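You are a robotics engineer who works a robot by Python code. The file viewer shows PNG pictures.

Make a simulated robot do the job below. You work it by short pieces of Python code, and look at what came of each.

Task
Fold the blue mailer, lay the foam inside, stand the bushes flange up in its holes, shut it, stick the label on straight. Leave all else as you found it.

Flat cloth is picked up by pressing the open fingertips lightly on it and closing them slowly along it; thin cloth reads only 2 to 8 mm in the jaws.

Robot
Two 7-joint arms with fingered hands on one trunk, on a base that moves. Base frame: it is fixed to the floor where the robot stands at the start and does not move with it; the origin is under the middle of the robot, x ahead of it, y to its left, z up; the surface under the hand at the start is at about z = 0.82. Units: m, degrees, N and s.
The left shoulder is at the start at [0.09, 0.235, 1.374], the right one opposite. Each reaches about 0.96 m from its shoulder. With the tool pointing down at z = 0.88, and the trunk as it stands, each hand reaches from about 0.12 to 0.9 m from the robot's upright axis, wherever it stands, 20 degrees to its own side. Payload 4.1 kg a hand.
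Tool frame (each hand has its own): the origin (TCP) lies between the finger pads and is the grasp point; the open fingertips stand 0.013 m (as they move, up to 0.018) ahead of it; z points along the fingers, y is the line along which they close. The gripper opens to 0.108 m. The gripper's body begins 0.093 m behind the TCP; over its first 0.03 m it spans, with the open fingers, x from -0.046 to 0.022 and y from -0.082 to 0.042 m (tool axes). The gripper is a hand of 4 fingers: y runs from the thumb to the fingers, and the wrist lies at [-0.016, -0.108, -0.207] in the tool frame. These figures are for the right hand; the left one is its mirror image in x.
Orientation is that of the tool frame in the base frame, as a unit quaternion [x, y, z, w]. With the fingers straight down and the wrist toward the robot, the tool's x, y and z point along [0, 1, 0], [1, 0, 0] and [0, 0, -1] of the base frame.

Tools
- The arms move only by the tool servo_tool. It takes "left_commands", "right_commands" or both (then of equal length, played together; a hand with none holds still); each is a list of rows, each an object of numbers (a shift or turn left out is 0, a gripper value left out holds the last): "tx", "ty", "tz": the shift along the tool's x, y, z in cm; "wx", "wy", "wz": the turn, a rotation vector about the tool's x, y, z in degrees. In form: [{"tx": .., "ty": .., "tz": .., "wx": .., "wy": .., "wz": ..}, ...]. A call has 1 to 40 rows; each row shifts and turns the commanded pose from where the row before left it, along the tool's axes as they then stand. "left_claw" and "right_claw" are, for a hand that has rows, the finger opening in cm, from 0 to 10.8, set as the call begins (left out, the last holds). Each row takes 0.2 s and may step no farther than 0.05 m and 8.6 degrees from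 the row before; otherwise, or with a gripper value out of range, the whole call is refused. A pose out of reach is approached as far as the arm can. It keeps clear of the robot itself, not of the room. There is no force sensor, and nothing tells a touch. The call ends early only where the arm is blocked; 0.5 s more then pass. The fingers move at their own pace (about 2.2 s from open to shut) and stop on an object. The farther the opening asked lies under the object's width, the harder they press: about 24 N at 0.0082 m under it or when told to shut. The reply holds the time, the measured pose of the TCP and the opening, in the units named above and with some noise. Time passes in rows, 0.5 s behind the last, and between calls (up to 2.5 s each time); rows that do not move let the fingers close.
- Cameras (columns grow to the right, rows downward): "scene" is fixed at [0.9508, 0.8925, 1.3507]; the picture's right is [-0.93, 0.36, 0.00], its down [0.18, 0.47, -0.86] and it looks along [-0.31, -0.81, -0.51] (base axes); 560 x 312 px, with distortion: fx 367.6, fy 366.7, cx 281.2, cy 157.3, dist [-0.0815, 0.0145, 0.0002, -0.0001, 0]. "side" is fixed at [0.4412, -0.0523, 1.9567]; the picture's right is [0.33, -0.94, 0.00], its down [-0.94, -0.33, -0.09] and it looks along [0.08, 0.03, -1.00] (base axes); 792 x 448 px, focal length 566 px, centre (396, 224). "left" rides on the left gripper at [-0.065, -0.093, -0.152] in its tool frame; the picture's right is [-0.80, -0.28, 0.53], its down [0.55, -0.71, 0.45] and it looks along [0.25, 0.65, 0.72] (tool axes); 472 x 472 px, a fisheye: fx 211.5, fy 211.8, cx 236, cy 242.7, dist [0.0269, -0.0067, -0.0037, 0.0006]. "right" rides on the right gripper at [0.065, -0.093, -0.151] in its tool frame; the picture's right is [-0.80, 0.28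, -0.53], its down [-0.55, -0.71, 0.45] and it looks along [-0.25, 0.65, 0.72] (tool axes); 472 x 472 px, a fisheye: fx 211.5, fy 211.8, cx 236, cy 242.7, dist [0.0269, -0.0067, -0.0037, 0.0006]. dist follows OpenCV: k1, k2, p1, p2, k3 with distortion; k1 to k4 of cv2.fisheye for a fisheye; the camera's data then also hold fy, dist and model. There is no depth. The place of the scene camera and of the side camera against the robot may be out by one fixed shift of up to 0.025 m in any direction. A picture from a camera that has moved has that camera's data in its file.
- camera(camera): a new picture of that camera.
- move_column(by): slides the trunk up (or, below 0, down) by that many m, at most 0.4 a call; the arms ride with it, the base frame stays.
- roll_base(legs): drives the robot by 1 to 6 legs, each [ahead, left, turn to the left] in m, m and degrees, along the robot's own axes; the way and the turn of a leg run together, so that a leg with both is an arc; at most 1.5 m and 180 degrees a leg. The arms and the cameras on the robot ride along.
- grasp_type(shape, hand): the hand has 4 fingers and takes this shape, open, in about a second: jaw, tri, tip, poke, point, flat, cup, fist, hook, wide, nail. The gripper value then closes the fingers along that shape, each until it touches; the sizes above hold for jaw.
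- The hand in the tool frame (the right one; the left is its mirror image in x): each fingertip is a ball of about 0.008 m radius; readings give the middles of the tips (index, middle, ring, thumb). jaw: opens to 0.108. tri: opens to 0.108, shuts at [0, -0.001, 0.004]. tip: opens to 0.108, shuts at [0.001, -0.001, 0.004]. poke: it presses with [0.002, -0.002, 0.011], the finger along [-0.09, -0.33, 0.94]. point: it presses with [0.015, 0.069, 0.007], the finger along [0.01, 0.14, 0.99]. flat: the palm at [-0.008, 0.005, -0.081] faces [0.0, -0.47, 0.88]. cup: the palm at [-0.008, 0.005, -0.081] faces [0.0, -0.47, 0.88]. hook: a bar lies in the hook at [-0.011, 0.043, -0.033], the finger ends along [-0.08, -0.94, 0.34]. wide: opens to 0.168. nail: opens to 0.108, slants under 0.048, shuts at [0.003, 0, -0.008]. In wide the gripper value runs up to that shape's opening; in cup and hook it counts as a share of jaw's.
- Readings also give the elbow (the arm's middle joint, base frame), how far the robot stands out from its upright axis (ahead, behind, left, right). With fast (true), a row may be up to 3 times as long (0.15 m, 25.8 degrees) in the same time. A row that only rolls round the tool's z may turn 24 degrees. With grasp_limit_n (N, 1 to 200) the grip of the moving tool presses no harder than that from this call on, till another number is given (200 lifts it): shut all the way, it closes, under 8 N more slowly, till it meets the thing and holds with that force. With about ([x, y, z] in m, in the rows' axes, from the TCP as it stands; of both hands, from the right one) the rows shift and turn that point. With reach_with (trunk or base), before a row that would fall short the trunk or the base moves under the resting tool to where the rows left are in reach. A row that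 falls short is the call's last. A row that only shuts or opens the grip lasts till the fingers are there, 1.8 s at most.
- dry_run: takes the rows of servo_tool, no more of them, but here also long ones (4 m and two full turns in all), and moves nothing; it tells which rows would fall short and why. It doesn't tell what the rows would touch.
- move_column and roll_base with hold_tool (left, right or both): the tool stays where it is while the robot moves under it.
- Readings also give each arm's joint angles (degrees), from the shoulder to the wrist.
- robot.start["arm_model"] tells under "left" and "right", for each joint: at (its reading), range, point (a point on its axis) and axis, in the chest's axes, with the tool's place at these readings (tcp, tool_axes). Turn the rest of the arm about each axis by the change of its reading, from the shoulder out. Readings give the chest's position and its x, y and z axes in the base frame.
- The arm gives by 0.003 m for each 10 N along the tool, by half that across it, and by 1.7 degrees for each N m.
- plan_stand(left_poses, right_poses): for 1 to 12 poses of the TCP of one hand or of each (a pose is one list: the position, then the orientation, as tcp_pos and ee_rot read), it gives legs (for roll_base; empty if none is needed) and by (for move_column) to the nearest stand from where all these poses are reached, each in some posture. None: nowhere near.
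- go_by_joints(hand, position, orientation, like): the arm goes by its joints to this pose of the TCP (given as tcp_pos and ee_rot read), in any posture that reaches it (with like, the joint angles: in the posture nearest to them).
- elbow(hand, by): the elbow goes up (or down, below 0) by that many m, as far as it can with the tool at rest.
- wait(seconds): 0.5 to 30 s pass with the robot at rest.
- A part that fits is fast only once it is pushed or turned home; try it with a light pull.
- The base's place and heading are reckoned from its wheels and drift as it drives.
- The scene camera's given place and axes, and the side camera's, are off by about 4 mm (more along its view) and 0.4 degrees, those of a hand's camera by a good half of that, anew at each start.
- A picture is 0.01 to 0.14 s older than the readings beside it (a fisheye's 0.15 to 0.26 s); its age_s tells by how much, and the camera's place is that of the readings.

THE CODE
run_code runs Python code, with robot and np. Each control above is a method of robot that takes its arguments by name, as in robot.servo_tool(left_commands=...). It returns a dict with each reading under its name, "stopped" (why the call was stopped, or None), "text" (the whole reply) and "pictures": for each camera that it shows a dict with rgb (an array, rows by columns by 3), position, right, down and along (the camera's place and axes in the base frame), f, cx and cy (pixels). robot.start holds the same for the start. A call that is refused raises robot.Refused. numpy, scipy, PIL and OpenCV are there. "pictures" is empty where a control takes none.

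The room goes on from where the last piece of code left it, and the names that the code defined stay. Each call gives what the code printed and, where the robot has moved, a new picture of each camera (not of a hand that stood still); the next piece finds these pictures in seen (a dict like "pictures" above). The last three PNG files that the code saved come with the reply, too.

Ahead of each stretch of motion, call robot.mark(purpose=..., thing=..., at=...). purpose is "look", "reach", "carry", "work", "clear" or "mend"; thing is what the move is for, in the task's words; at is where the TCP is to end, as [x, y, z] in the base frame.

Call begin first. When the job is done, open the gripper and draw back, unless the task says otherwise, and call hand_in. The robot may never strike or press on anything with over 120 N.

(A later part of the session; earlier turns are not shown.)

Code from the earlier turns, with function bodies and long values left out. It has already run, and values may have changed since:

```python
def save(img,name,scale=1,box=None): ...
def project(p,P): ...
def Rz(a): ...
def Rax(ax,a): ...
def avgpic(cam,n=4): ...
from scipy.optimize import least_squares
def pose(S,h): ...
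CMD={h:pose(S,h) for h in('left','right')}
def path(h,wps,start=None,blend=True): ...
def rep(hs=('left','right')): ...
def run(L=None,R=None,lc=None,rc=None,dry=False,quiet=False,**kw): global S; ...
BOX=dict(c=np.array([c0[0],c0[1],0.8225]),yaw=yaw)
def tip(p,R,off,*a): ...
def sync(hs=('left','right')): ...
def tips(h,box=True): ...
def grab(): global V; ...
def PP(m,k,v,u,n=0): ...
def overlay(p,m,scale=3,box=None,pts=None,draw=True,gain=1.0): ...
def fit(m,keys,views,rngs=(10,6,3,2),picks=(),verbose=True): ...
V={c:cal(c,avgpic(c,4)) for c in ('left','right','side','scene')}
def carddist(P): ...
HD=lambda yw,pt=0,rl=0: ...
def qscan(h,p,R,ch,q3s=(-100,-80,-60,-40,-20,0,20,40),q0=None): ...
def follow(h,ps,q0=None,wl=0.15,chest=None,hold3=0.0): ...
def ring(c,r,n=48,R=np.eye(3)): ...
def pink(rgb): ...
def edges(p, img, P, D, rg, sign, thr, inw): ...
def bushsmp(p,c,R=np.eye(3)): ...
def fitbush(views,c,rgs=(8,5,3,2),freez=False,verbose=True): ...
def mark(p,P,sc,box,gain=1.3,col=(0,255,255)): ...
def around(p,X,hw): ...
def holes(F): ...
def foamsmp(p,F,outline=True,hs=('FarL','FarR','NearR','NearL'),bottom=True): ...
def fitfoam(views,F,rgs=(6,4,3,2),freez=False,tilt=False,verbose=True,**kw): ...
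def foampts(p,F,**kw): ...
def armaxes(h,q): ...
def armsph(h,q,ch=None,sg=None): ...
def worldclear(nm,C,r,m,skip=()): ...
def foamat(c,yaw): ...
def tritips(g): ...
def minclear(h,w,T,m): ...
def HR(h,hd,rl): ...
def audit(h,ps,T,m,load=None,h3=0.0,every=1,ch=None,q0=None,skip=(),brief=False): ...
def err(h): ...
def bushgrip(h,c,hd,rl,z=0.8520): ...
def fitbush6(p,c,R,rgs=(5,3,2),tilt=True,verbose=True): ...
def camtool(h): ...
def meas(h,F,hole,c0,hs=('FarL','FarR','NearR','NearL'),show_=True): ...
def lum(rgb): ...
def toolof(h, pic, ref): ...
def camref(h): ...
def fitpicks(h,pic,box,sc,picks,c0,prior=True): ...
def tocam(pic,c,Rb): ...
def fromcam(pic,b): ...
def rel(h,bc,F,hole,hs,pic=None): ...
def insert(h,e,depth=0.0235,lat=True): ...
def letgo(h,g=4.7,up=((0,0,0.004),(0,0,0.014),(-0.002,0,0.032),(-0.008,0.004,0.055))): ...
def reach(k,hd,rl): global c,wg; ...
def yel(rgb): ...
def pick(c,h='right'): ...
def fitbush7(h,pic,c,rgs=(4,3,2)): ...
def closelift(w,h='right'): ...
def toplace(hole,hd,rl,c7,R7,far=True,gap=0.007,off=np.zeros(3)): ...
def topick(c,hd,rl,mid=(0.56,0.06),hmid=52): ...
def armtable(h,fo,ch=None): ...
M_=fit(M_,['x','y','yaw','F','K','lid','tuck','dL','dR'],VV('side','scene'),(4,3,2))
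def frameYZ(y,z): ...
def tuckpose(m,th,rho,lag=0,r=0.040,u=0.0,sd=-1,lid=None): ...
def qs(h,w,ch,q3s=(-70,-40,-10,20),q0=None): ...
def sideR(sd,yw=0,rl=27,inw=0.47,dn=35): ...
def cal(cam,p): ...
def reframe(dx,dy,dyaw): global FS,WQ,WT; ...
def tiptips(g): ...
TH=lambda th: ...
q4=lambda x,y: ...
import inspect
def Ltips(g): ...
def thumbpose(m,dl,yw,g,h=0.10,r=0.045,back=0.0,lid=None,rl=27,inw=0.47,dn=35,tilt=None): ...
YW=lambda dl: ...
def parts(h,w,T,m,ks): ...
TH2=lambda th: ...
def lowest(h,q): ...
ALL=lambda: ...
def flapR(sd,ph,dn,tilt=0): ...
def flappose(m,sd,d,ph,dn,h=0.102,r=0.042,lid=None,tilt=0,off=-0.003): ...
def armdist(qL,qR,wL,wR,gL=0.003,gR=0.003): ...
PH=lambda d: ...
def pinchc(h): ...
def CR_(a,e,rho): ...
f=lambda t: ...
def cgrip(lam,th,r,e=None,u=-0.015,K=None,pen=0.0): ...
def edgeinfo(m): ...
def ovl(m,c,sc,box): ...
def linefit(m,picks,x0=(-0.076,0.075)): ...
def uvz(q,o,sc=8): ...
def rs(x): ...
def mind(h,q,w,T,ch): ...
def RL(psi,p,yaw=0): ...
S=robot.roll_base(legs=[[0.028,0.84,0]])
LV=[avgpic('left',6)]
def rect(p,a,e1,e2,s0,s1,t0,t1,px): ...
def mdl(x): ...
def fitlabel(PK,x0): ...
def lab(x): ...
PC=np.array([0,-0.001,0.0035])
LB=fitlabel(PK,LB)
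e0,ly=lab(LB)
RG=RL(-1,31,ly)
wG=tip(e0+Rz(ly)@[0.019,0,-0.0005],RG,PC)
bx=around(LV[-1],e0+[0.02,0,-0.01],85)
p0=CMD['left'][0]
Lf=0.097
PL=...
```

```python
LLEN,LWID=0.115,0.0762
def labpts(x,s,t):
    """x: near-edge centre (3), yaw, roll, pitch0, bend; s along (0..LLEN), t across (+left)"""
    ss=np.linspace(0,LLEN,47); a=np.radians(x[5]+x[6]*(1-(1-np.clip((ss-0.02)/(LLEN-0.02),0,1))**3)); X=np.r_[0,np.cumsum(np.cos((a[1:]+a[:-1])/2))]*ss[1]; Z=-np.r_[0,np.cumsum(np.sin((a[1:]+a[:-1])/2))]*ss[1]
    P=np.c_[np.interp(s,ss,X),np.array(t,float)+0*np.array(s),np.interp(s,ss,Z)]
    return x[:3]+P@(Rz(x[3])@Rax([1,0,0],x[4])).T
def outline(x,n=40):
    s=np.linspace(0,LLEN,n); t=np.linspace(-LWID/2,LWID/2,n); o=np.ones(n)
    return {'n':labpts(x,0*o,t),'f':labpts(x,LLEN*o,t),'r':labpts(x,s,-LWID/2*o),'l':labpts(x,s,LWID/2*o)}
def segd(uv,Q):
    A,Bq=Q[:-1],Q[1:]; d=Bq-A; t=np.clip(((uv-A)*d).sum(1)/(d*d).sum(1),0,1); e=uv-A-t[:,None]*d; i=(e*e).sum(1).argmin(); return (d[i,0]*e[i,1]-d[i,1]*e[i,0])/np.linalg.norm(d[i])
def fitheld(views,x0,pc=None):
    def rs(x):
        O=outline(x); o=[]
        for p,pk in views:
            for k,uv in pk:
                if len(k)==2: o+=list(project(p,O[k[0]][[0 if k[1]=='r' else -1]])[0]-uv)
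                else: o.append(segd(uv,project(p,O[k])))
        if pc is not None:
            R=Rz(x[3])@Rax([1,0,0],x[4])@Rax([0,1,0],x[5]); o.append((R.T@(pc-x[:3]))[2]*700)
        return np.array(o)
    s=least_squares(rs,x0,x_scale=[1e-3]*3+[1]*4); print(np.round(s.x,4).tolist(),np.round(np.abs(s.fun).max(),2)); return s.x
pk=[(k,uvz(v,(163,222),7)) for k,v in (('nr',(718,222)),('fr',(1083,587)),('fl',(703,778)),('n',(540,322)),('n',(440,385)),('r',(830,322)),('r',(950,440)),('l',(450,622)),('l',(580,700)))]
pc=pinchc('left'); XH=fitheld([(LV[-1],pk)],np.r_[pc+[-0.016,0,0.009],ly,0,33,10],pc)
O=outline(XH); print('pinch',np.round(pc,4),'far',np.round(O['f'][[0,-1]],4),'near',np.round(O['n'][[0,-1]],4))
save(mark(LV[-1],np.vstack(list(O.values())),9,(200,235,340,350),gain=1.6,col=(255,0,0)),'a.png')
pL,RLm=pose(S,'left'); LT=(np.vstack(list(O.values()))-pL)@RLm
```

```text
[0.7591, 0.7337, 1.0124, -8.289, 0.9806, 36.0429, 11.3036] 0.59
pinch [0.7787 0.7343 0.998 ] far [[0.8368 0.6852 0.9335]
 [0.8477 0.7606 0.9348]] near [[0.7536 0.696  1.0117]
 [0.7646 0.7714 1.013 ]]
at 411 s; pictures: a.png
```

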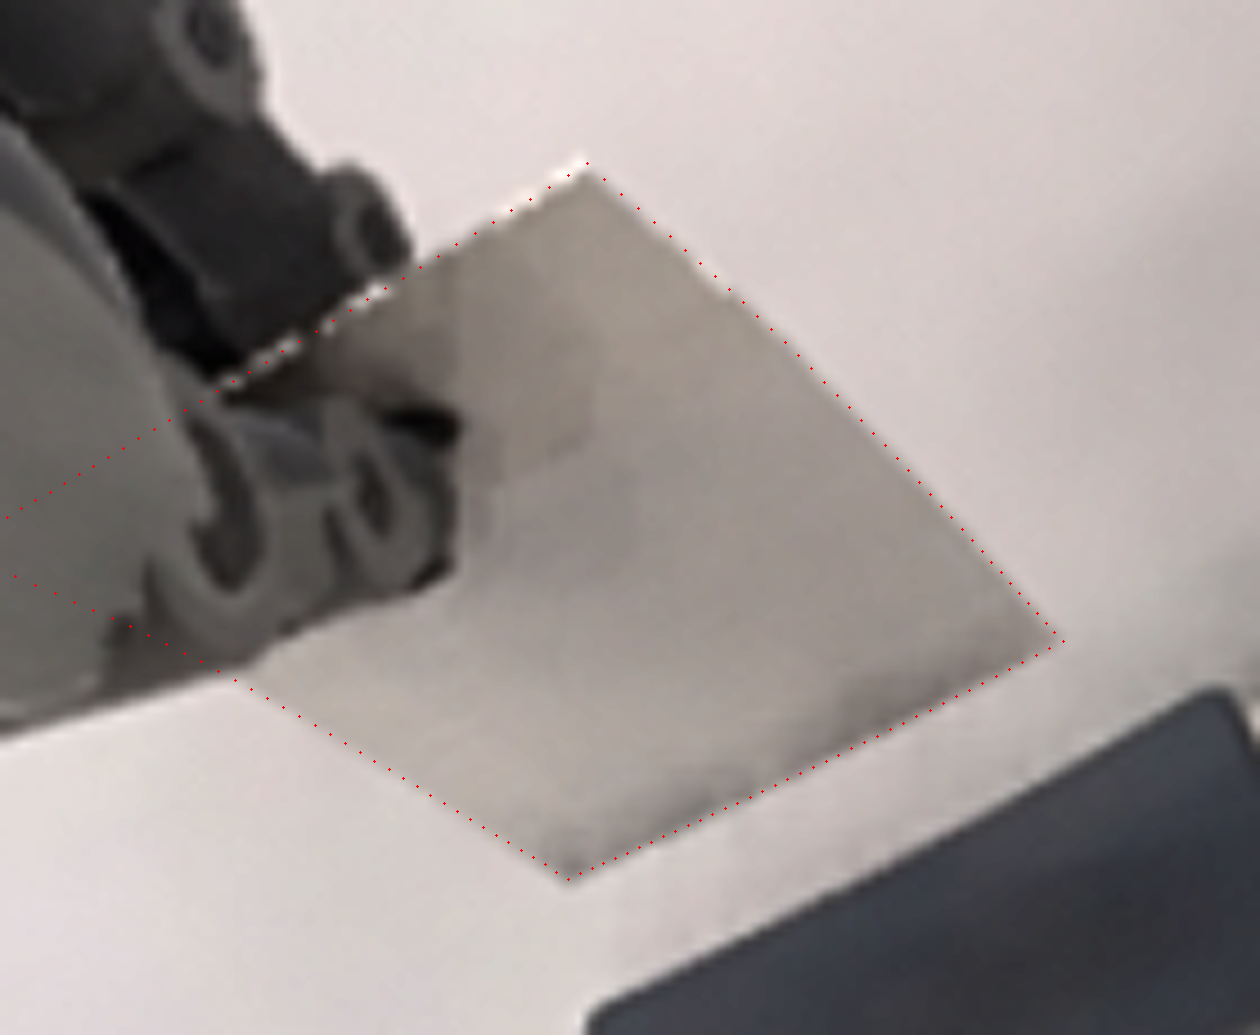

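```python
wTL=(np.array([0.44,0.765,1.075]),RL(-1,38,ly))
PL=path('left',[(np.array([0.72,0.742,1.02]),RL(-1,32,ly),0.025),(wTL[0],wTL[1],0.04)])
ch=np.array(S['chest position']); fo=follow('left',PL)
print(len(PL),fo[-1],max(o[1] for o in fo),min((mind('left',o[0],w,tritips(0.0),ch) for w,o in zip(PL,fo)),key=lambda t:t[1]),min(carddist(LT@w[1].T+w[0]).min() for w in PL))
D=np.array([-0.041,-0.858,0])
print('drive: label',min(carddist(LT@wTL[1].T+wTL[0]+t*D).min() for t in np.linspace(0,1,30)),min((mind('left',fo[-1][0],(wTL[0]+t*D,wTL[1]),tritips(0.0),ch+t*D) for t in np.linspace(0,1,30)),key=lambda t:t[1]))
robot.mark(purpose='carry',thing='label',at=np.round(wTL[0],3).tolist())
run(L=PL)
grab()
pL,RLm=pose(S,'left')
save(np.hstack([mark(V['left'],LT@RLm.T+pL,4,(160,200,390,430),gain=1.5,col=(255,0,0)),mark(V['right'],LT@RLm.T+pL,4,(0,100,230,330),gain=1.5,col=(255,0,0))]),'a.png')
```

```text
10 ([-24, 46, -34, 130, -77, -42, 101], 6, 0.0) 8 ('cam', 56, 'wrist', 144) 0.10697856688112661
drive: label 0.05173390451463764 ('idxT', 129, 'thbT', 238)
left tcp [0.4397 0.7655 1.0733] err mm [-0.3  0.5 -1.7] deg 0.2 gap 0.0001 q [-26, 44, -32, 130, -78, -39, 101] elbow [-0.04  1.01  1.13]
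at 414 s; pictures: scene, left, side, a.png
```

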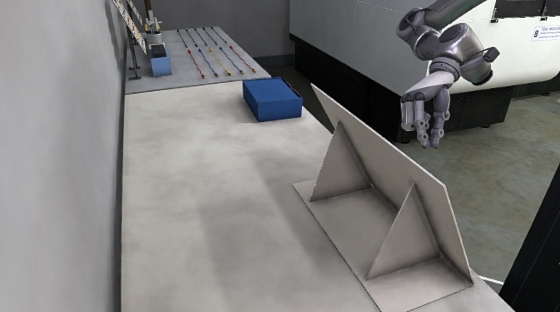

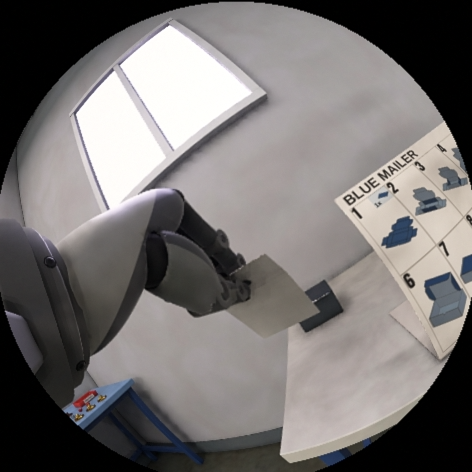

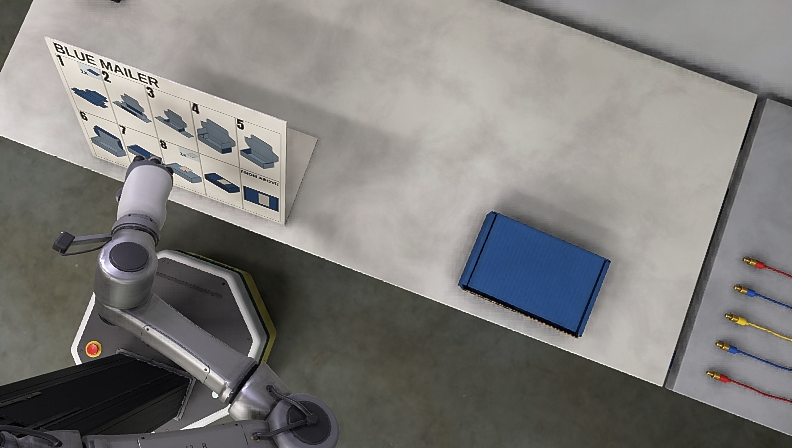

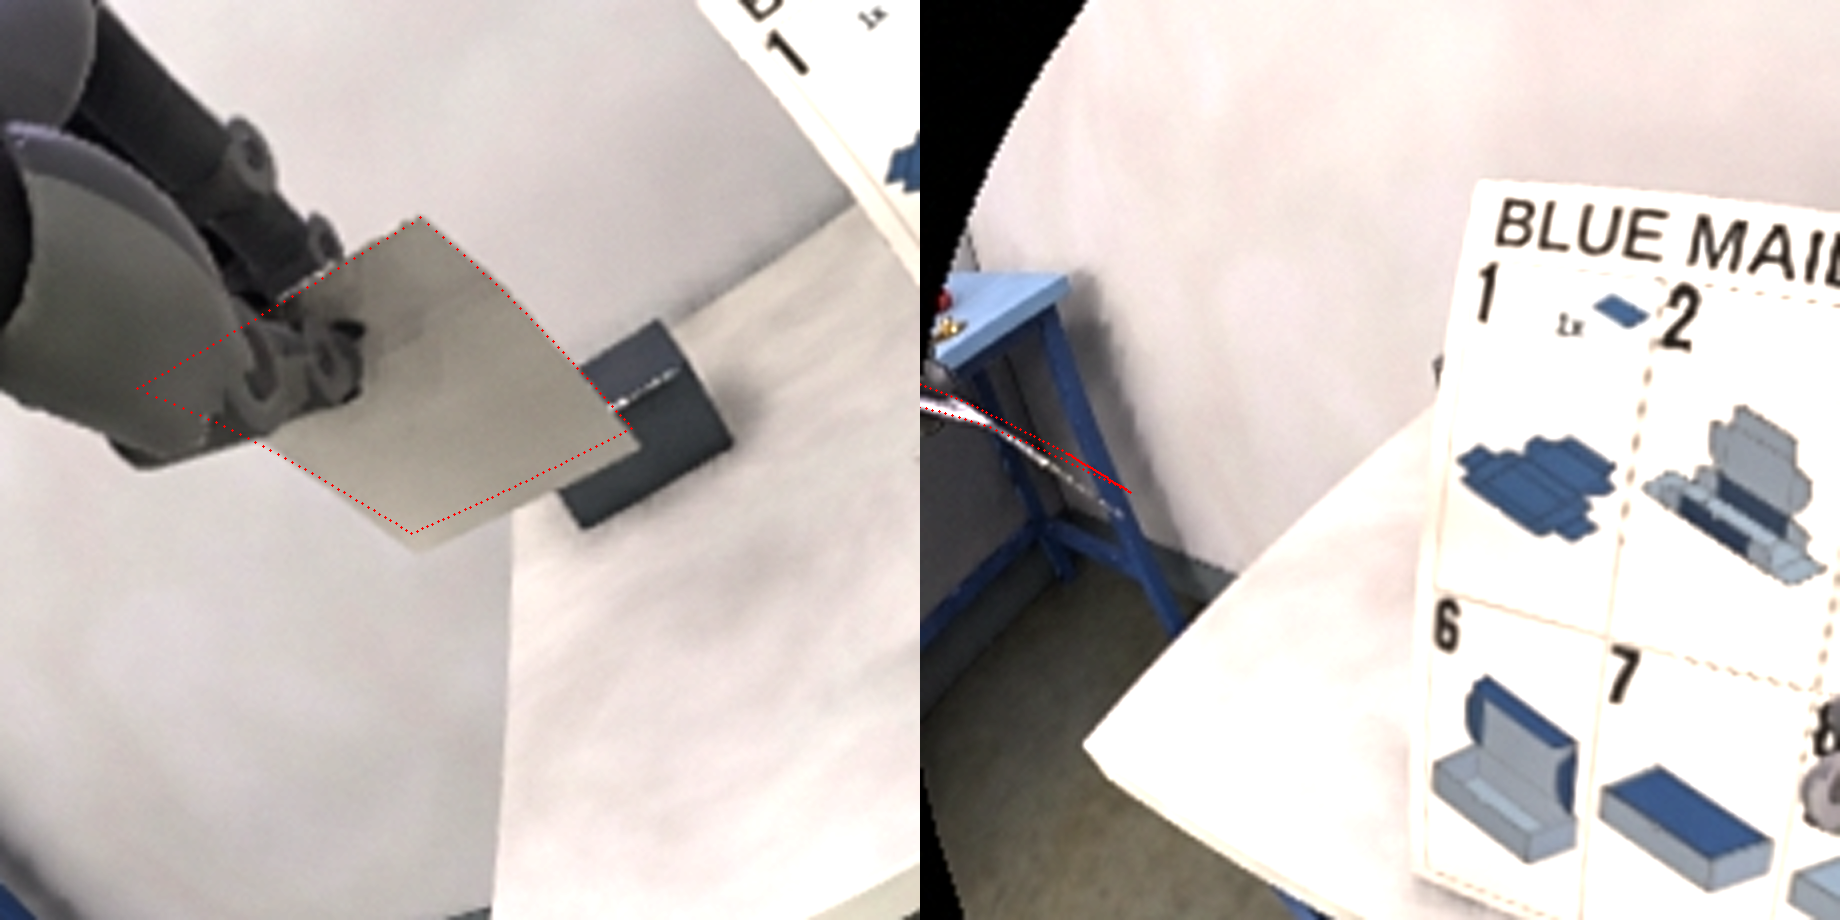

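```python
robot.mark(purpose='carry',thing='label',at=np.round(CMD['left'][0]+D,3).tolist())
S=robot.roll_base(legs=[[-0.014,-0.859,0]]); print(S['robot x, y, heading'],S.get('stopped')); sync(); rep()
grab()
mh=fit(dict(M_),['x','y','yaw'],[V['left'],V['right']],rngs=(20,14,10,6,3,2))
mf=fit(dict(M_),['x','y','yaw'],[V['side'],V['scene']],rngs=(4,3,2))
for c in('left','right'): fit(dict(mh),['x','y','yaw'],[V[c]],rngs=(4,3,2))
save(np.hstack([overlay(V['left'],mh,2),overlay(V['right'],mh,2)]),'b.png')
pL,RLm=pose(S,'left')
save(mark(V['side'],np.vstack([LT@RLm.T+pL]),5,(330,180,650,400),gain=1.0,col=(255,0,0)),'a.png')
```

```text
[-0.0181, -0.3512, -2.6] None
left tcp [ 0.4084 -0.1193  1.0738] err mm [0. 0. 0.] deg 0.0 gap 0.0001 q [-26, 44, -32, 130, -78, -39, 101] elbow [-0.06  0.14  1.12]
right tcp [ 0.4168 -0.4773  1.0203] err mm [0. 0. 0.] deg 0.0 gap 0.0035 q [11, 52, -62, 138, -11, -60, 98] elbow [ 0.12 -0.88  1.14]
{'x': 0.517, 'y': -0.3325, 'yaw': -5.2} n [169, 207] med 0.5
{'x': 0.5207, 'y': -0.3199, 'yaw': -4.1} n [274, 290] med 0.49
{'x': 0.5195, 'y': -0.3328, 'yaw': -4.3} n [169] med 0.49
{'x': 0.5164, 'y': -0.334, 'yaw': -5.4} n [204] med 0.47
at 419 s; pictures: scene, right, left, side, b.png, a.png
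```

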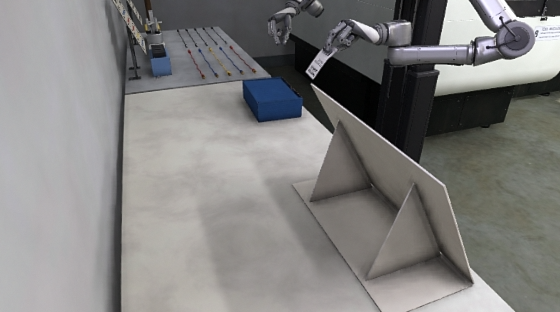

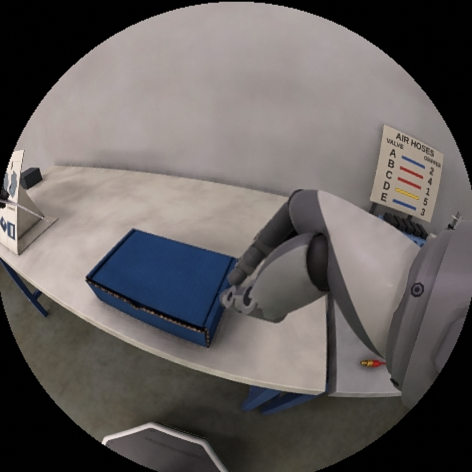

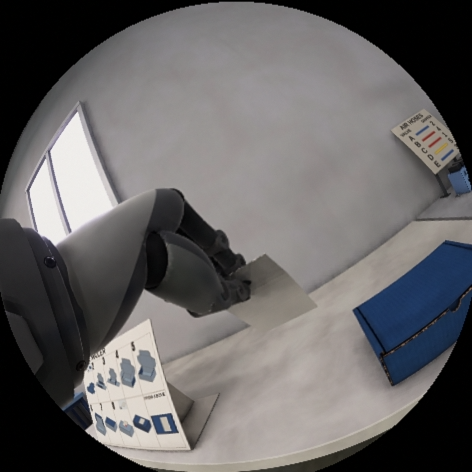

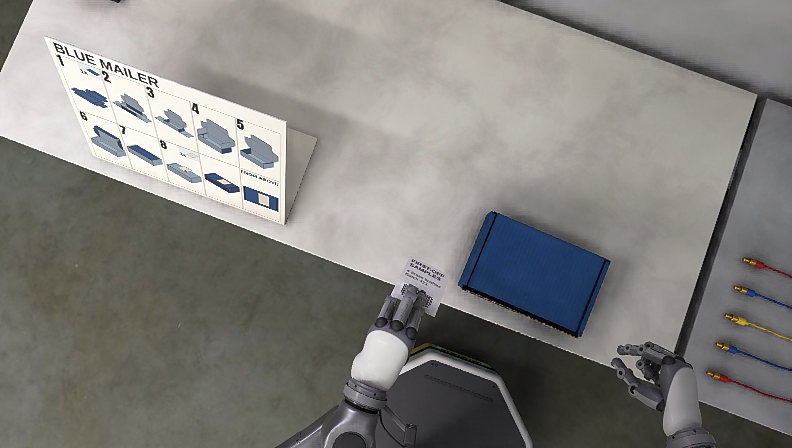

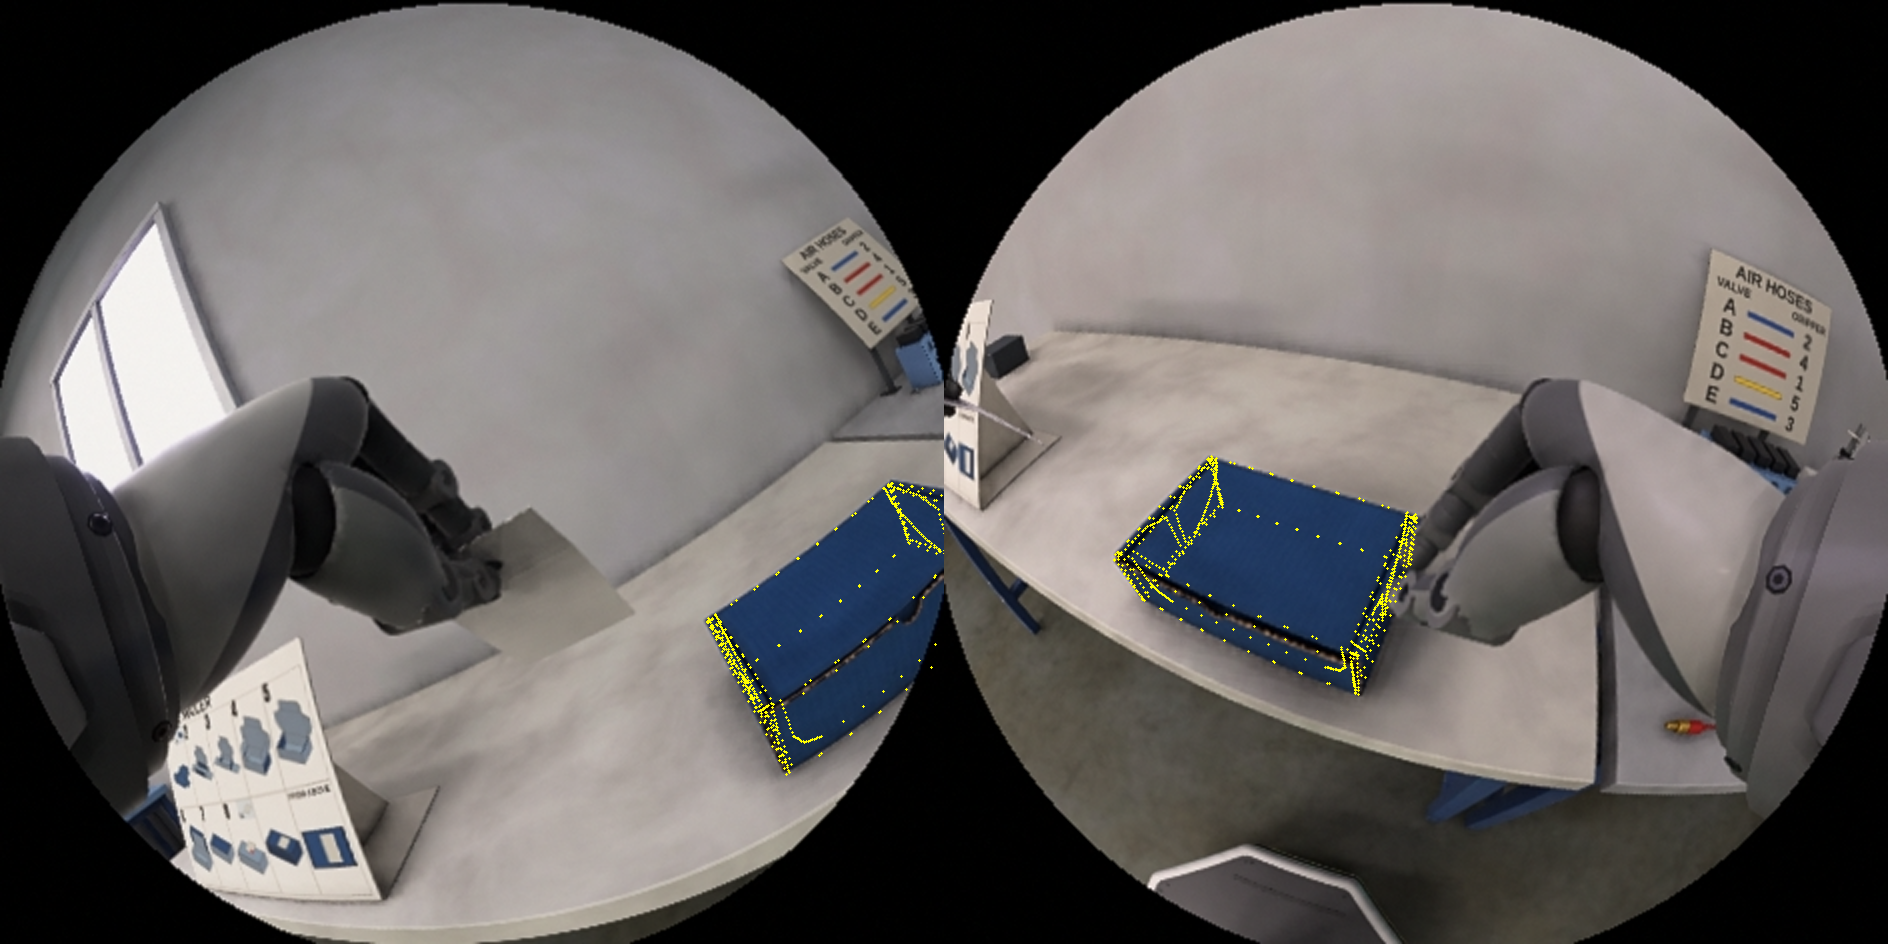

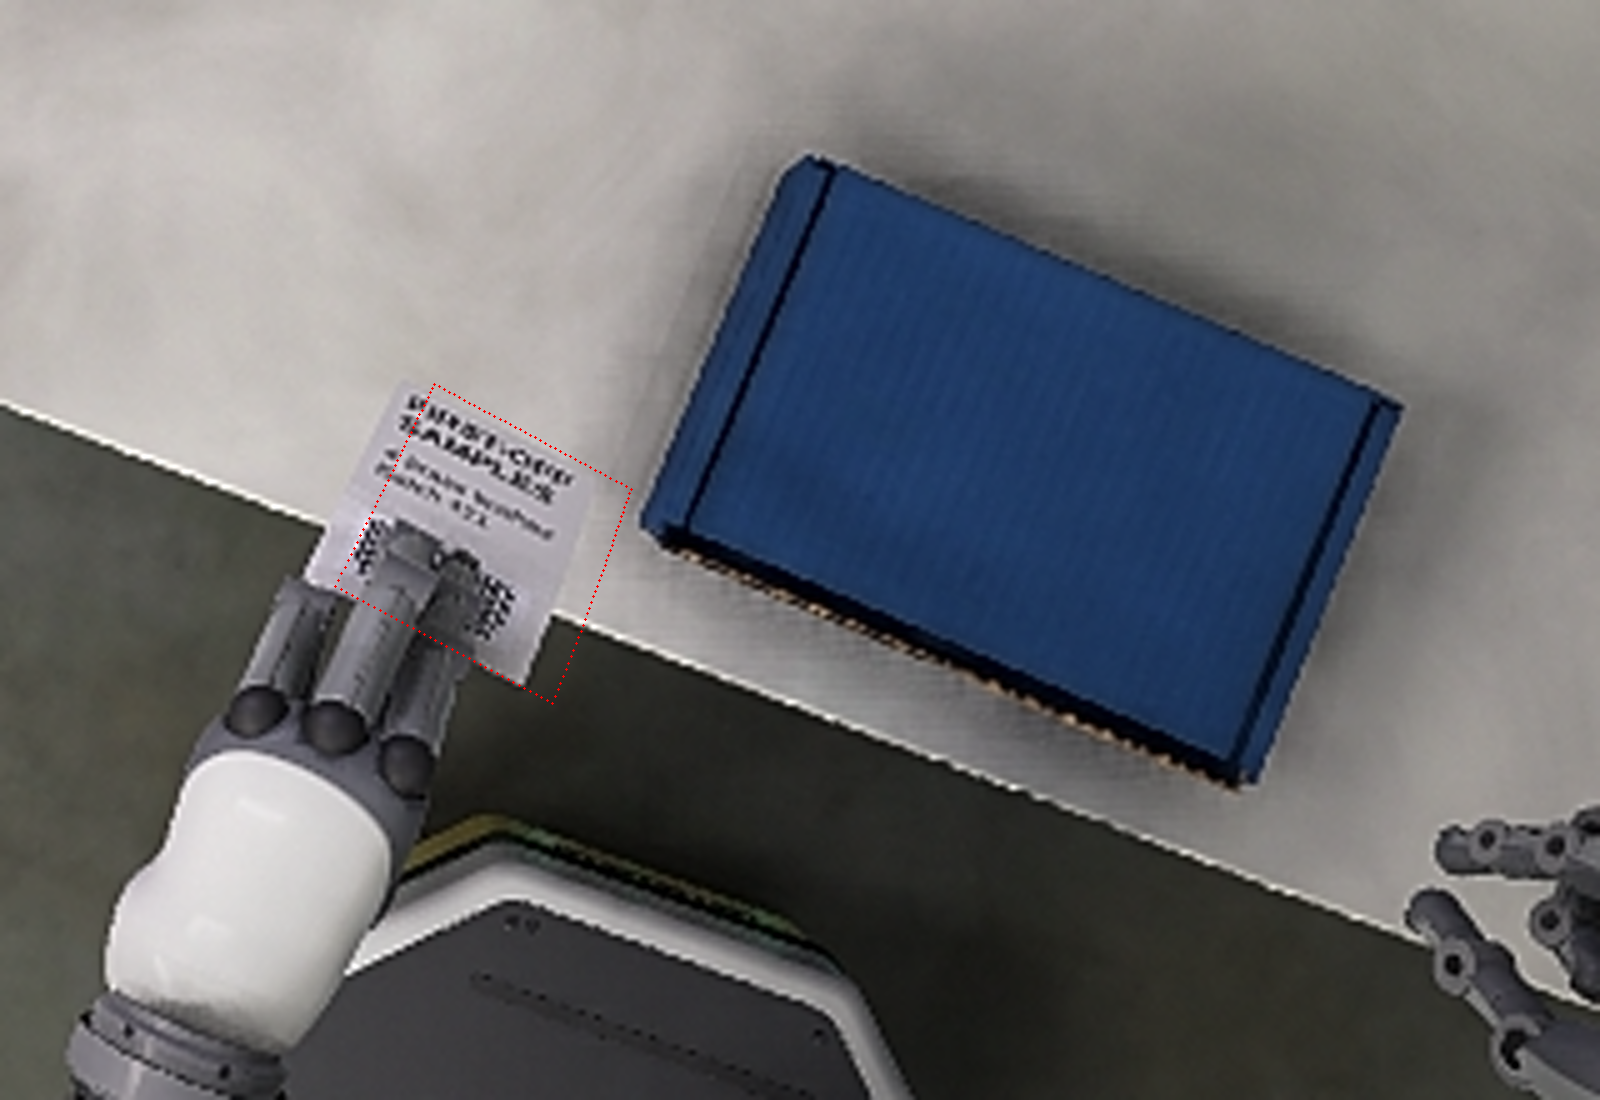

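```python
reframe(0.5172-M_['x'],-0.3328-M_['y'],-5.0-M_['yaw']); print(BOX,M_['x'],M_['y'],M_['yaw'])
SD=avgpic('side',8); SC=avgpic('scene',6); LF=avgpic('left',4); RT=avgpic('right',4)
pL,RLm=pose(S,'left'); Pl=LT@RLm.T+pL
a=mark(SD,Pl,11,(380,245,465,330),gain=1.0,col=(255,0,0)); b=mark(SC,Pl,17,(295,35,350,90),gain=1.0,col=(255,0,0))
save(np.hstack([a,b]),'a.png')
save(mark(LF,Pl,9,(200,235,340,350),gain=1.6,col=(255,0,0)),'b.png')
lidP=np.array([PP(M_,'lid',v,u) for v,u in [(0.147,u) for u in np.linspace(-.11,.11,30)]+[(0.296,u) for u in np.linspace(-.11,.11,30)]+[(v,s*.11) for s in(1,-1) for v in np.linspace(.147,.296,20)]])
save(mark(SD,lidP,8,(450,200,620,345),gain=1.5,col=(255,255,0)),'c.png')
```

```text
{'c': array([ 0.5172, -0.3328,  0.8235]), 'yaw': np.float64(-5.0)} 0.5172 -0.3328 -5.0
at 419 s; pictures: a.png, b.png, c.png
```

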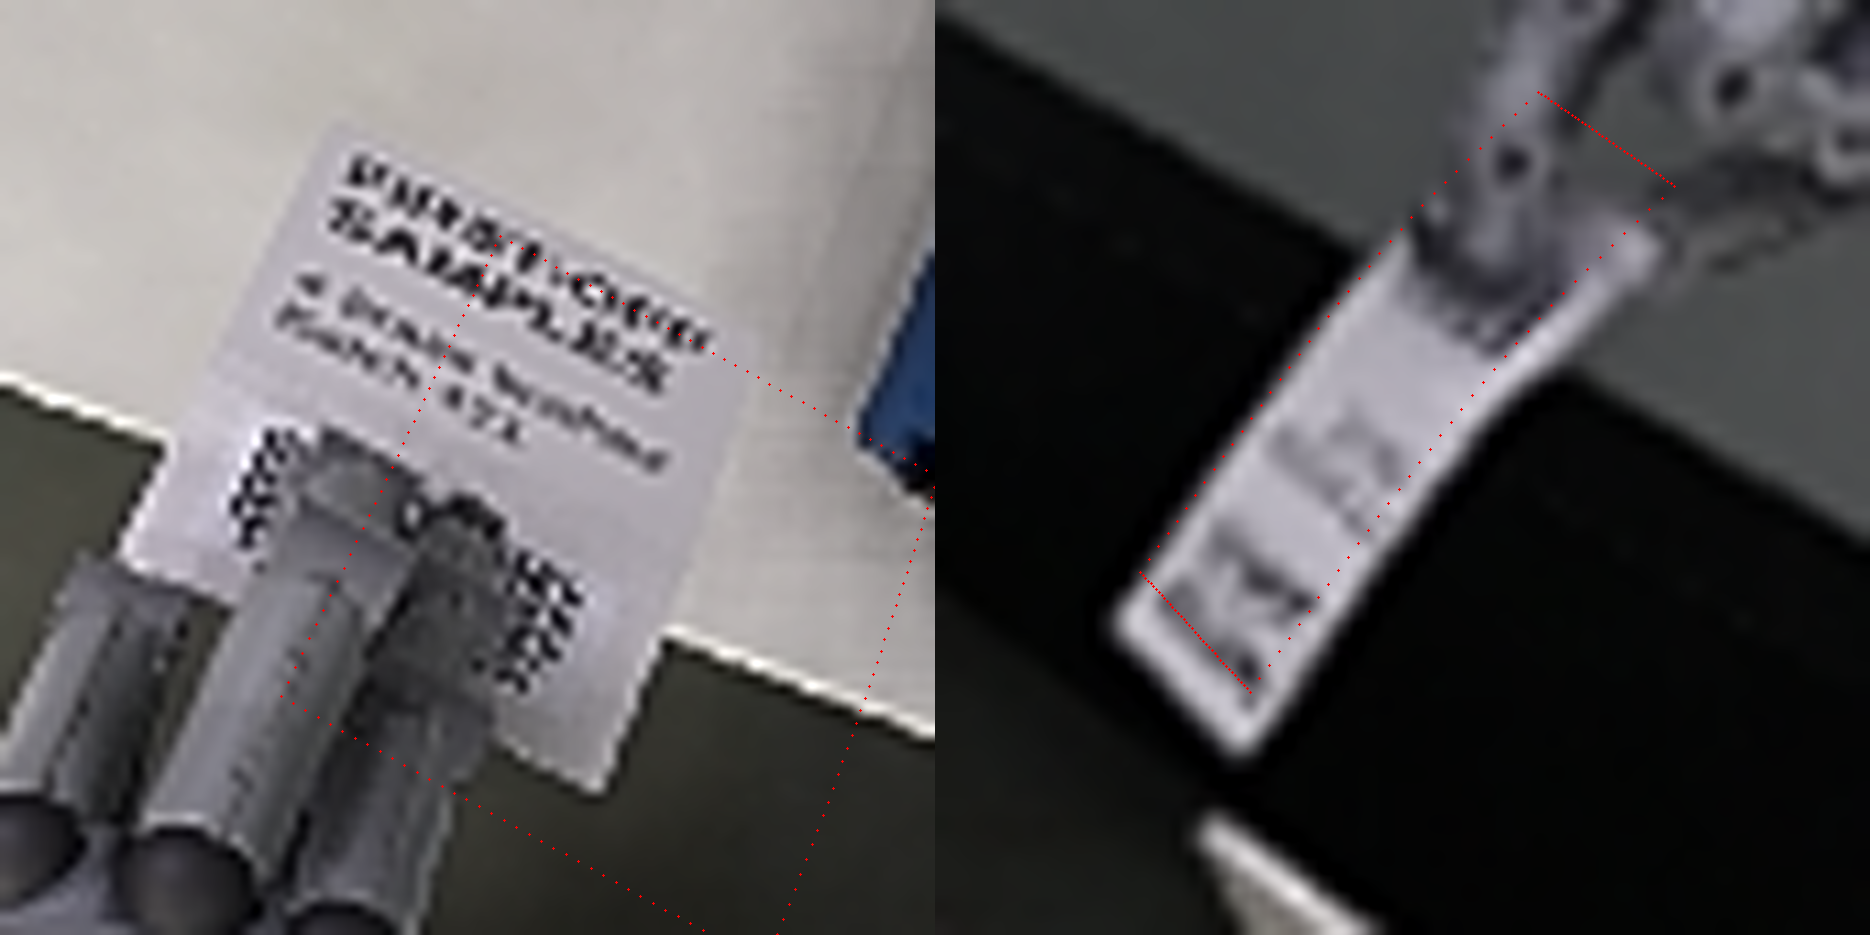

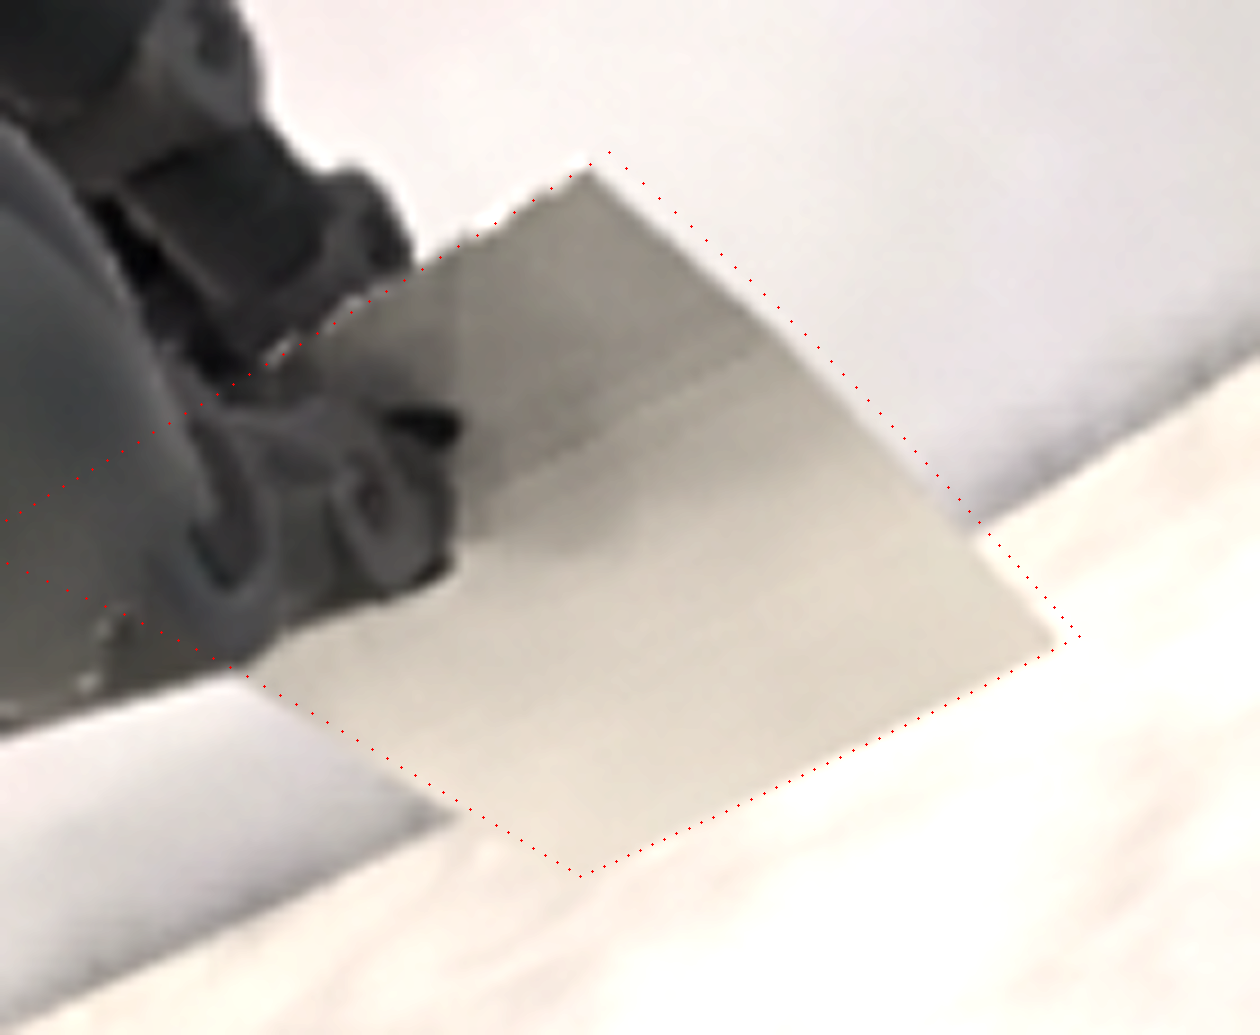

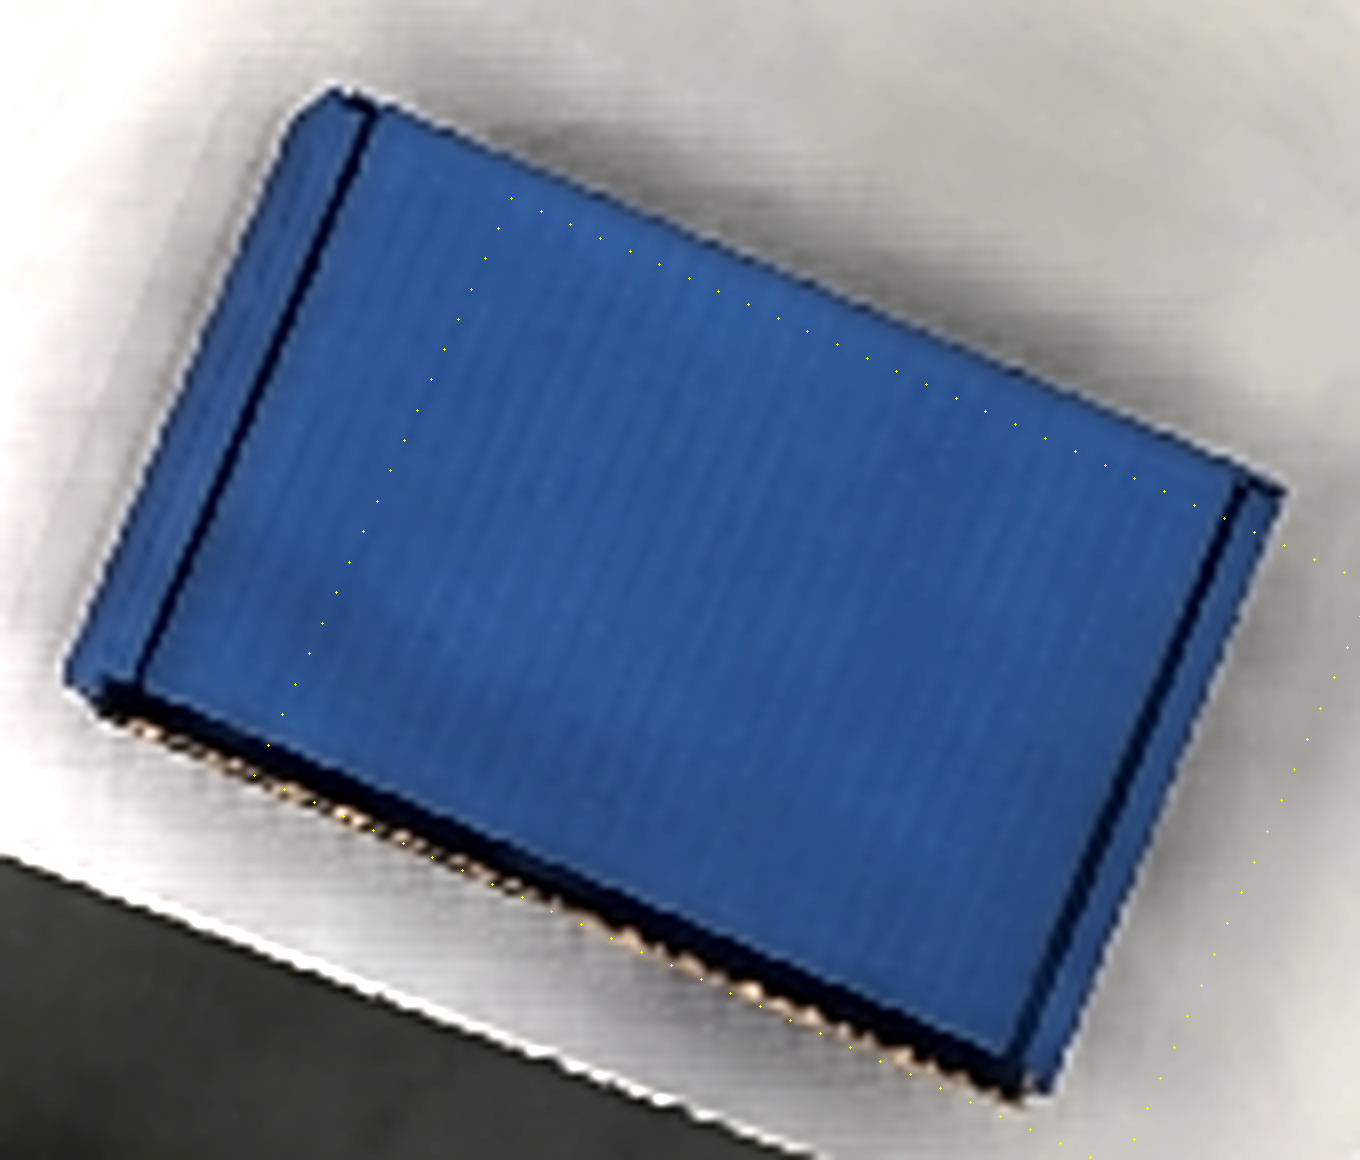

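```python
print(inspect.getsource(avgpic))
def avg2(c,n=6):
    ps=[cal(c,robot.camera(camera=c)['pictures'][c]) for _ in range(n)]; q=dict(ps[0]); q['rgb']=np.mean([p['rgb'] for p in ps],0).round().astype(np.uint8)
    q['position']=np.mean([p['position'] for p in ps],0)
    U,_,Vt=np.linalg.svd(np.mean([np.c_[p['right'],p['down'],p['along']] for p in ps],0)); Rm=U@Vt; q['right'],q['down'],q['along']=Rm.T; return q
SD=avg2('side',8); SC=avg2('scene',6); LF=avg2('left',6); RT=avg2('right',6)
a=mark(SD,Pl,11,(380,245,465,330),gain=1.0,col=(255,0,0)); b=mark(SC,Pl,17,(295,35,350,90),gain=1.0,col=(255,0,0))
save(np.hstack([a,b]),'a.png')
save(mark(SD,lidP,8,(450,200,620,345),gain=1.5,col=(255,255,0)),'c.png')
for vs in ([LF],[RT],[LF,RT],[SD],[SC]): fit(dict(M_),['x','y','yaw'],vs,rngs=(4,3,2))
```

```text
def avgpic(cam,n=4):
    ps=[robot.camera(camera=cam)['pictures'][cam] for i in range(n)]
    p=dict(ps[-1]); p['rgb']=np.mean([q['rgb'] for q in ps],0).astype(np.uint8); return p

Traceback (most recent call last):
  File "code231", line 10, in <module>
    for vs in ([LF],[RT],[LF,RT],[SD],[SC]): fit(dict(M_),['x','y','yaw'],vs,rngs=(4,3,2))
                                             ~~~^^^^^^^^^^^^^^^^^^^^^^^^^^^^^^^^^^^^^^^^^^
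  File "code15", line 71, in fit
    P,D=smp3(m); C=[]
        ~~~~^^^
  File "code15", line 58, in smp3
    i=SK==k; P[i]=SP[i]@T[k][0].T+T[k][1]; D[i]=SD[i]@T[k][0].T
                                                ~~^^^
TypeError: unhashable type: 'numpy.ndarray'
at 419 s; pictures: a.png, c.png
```

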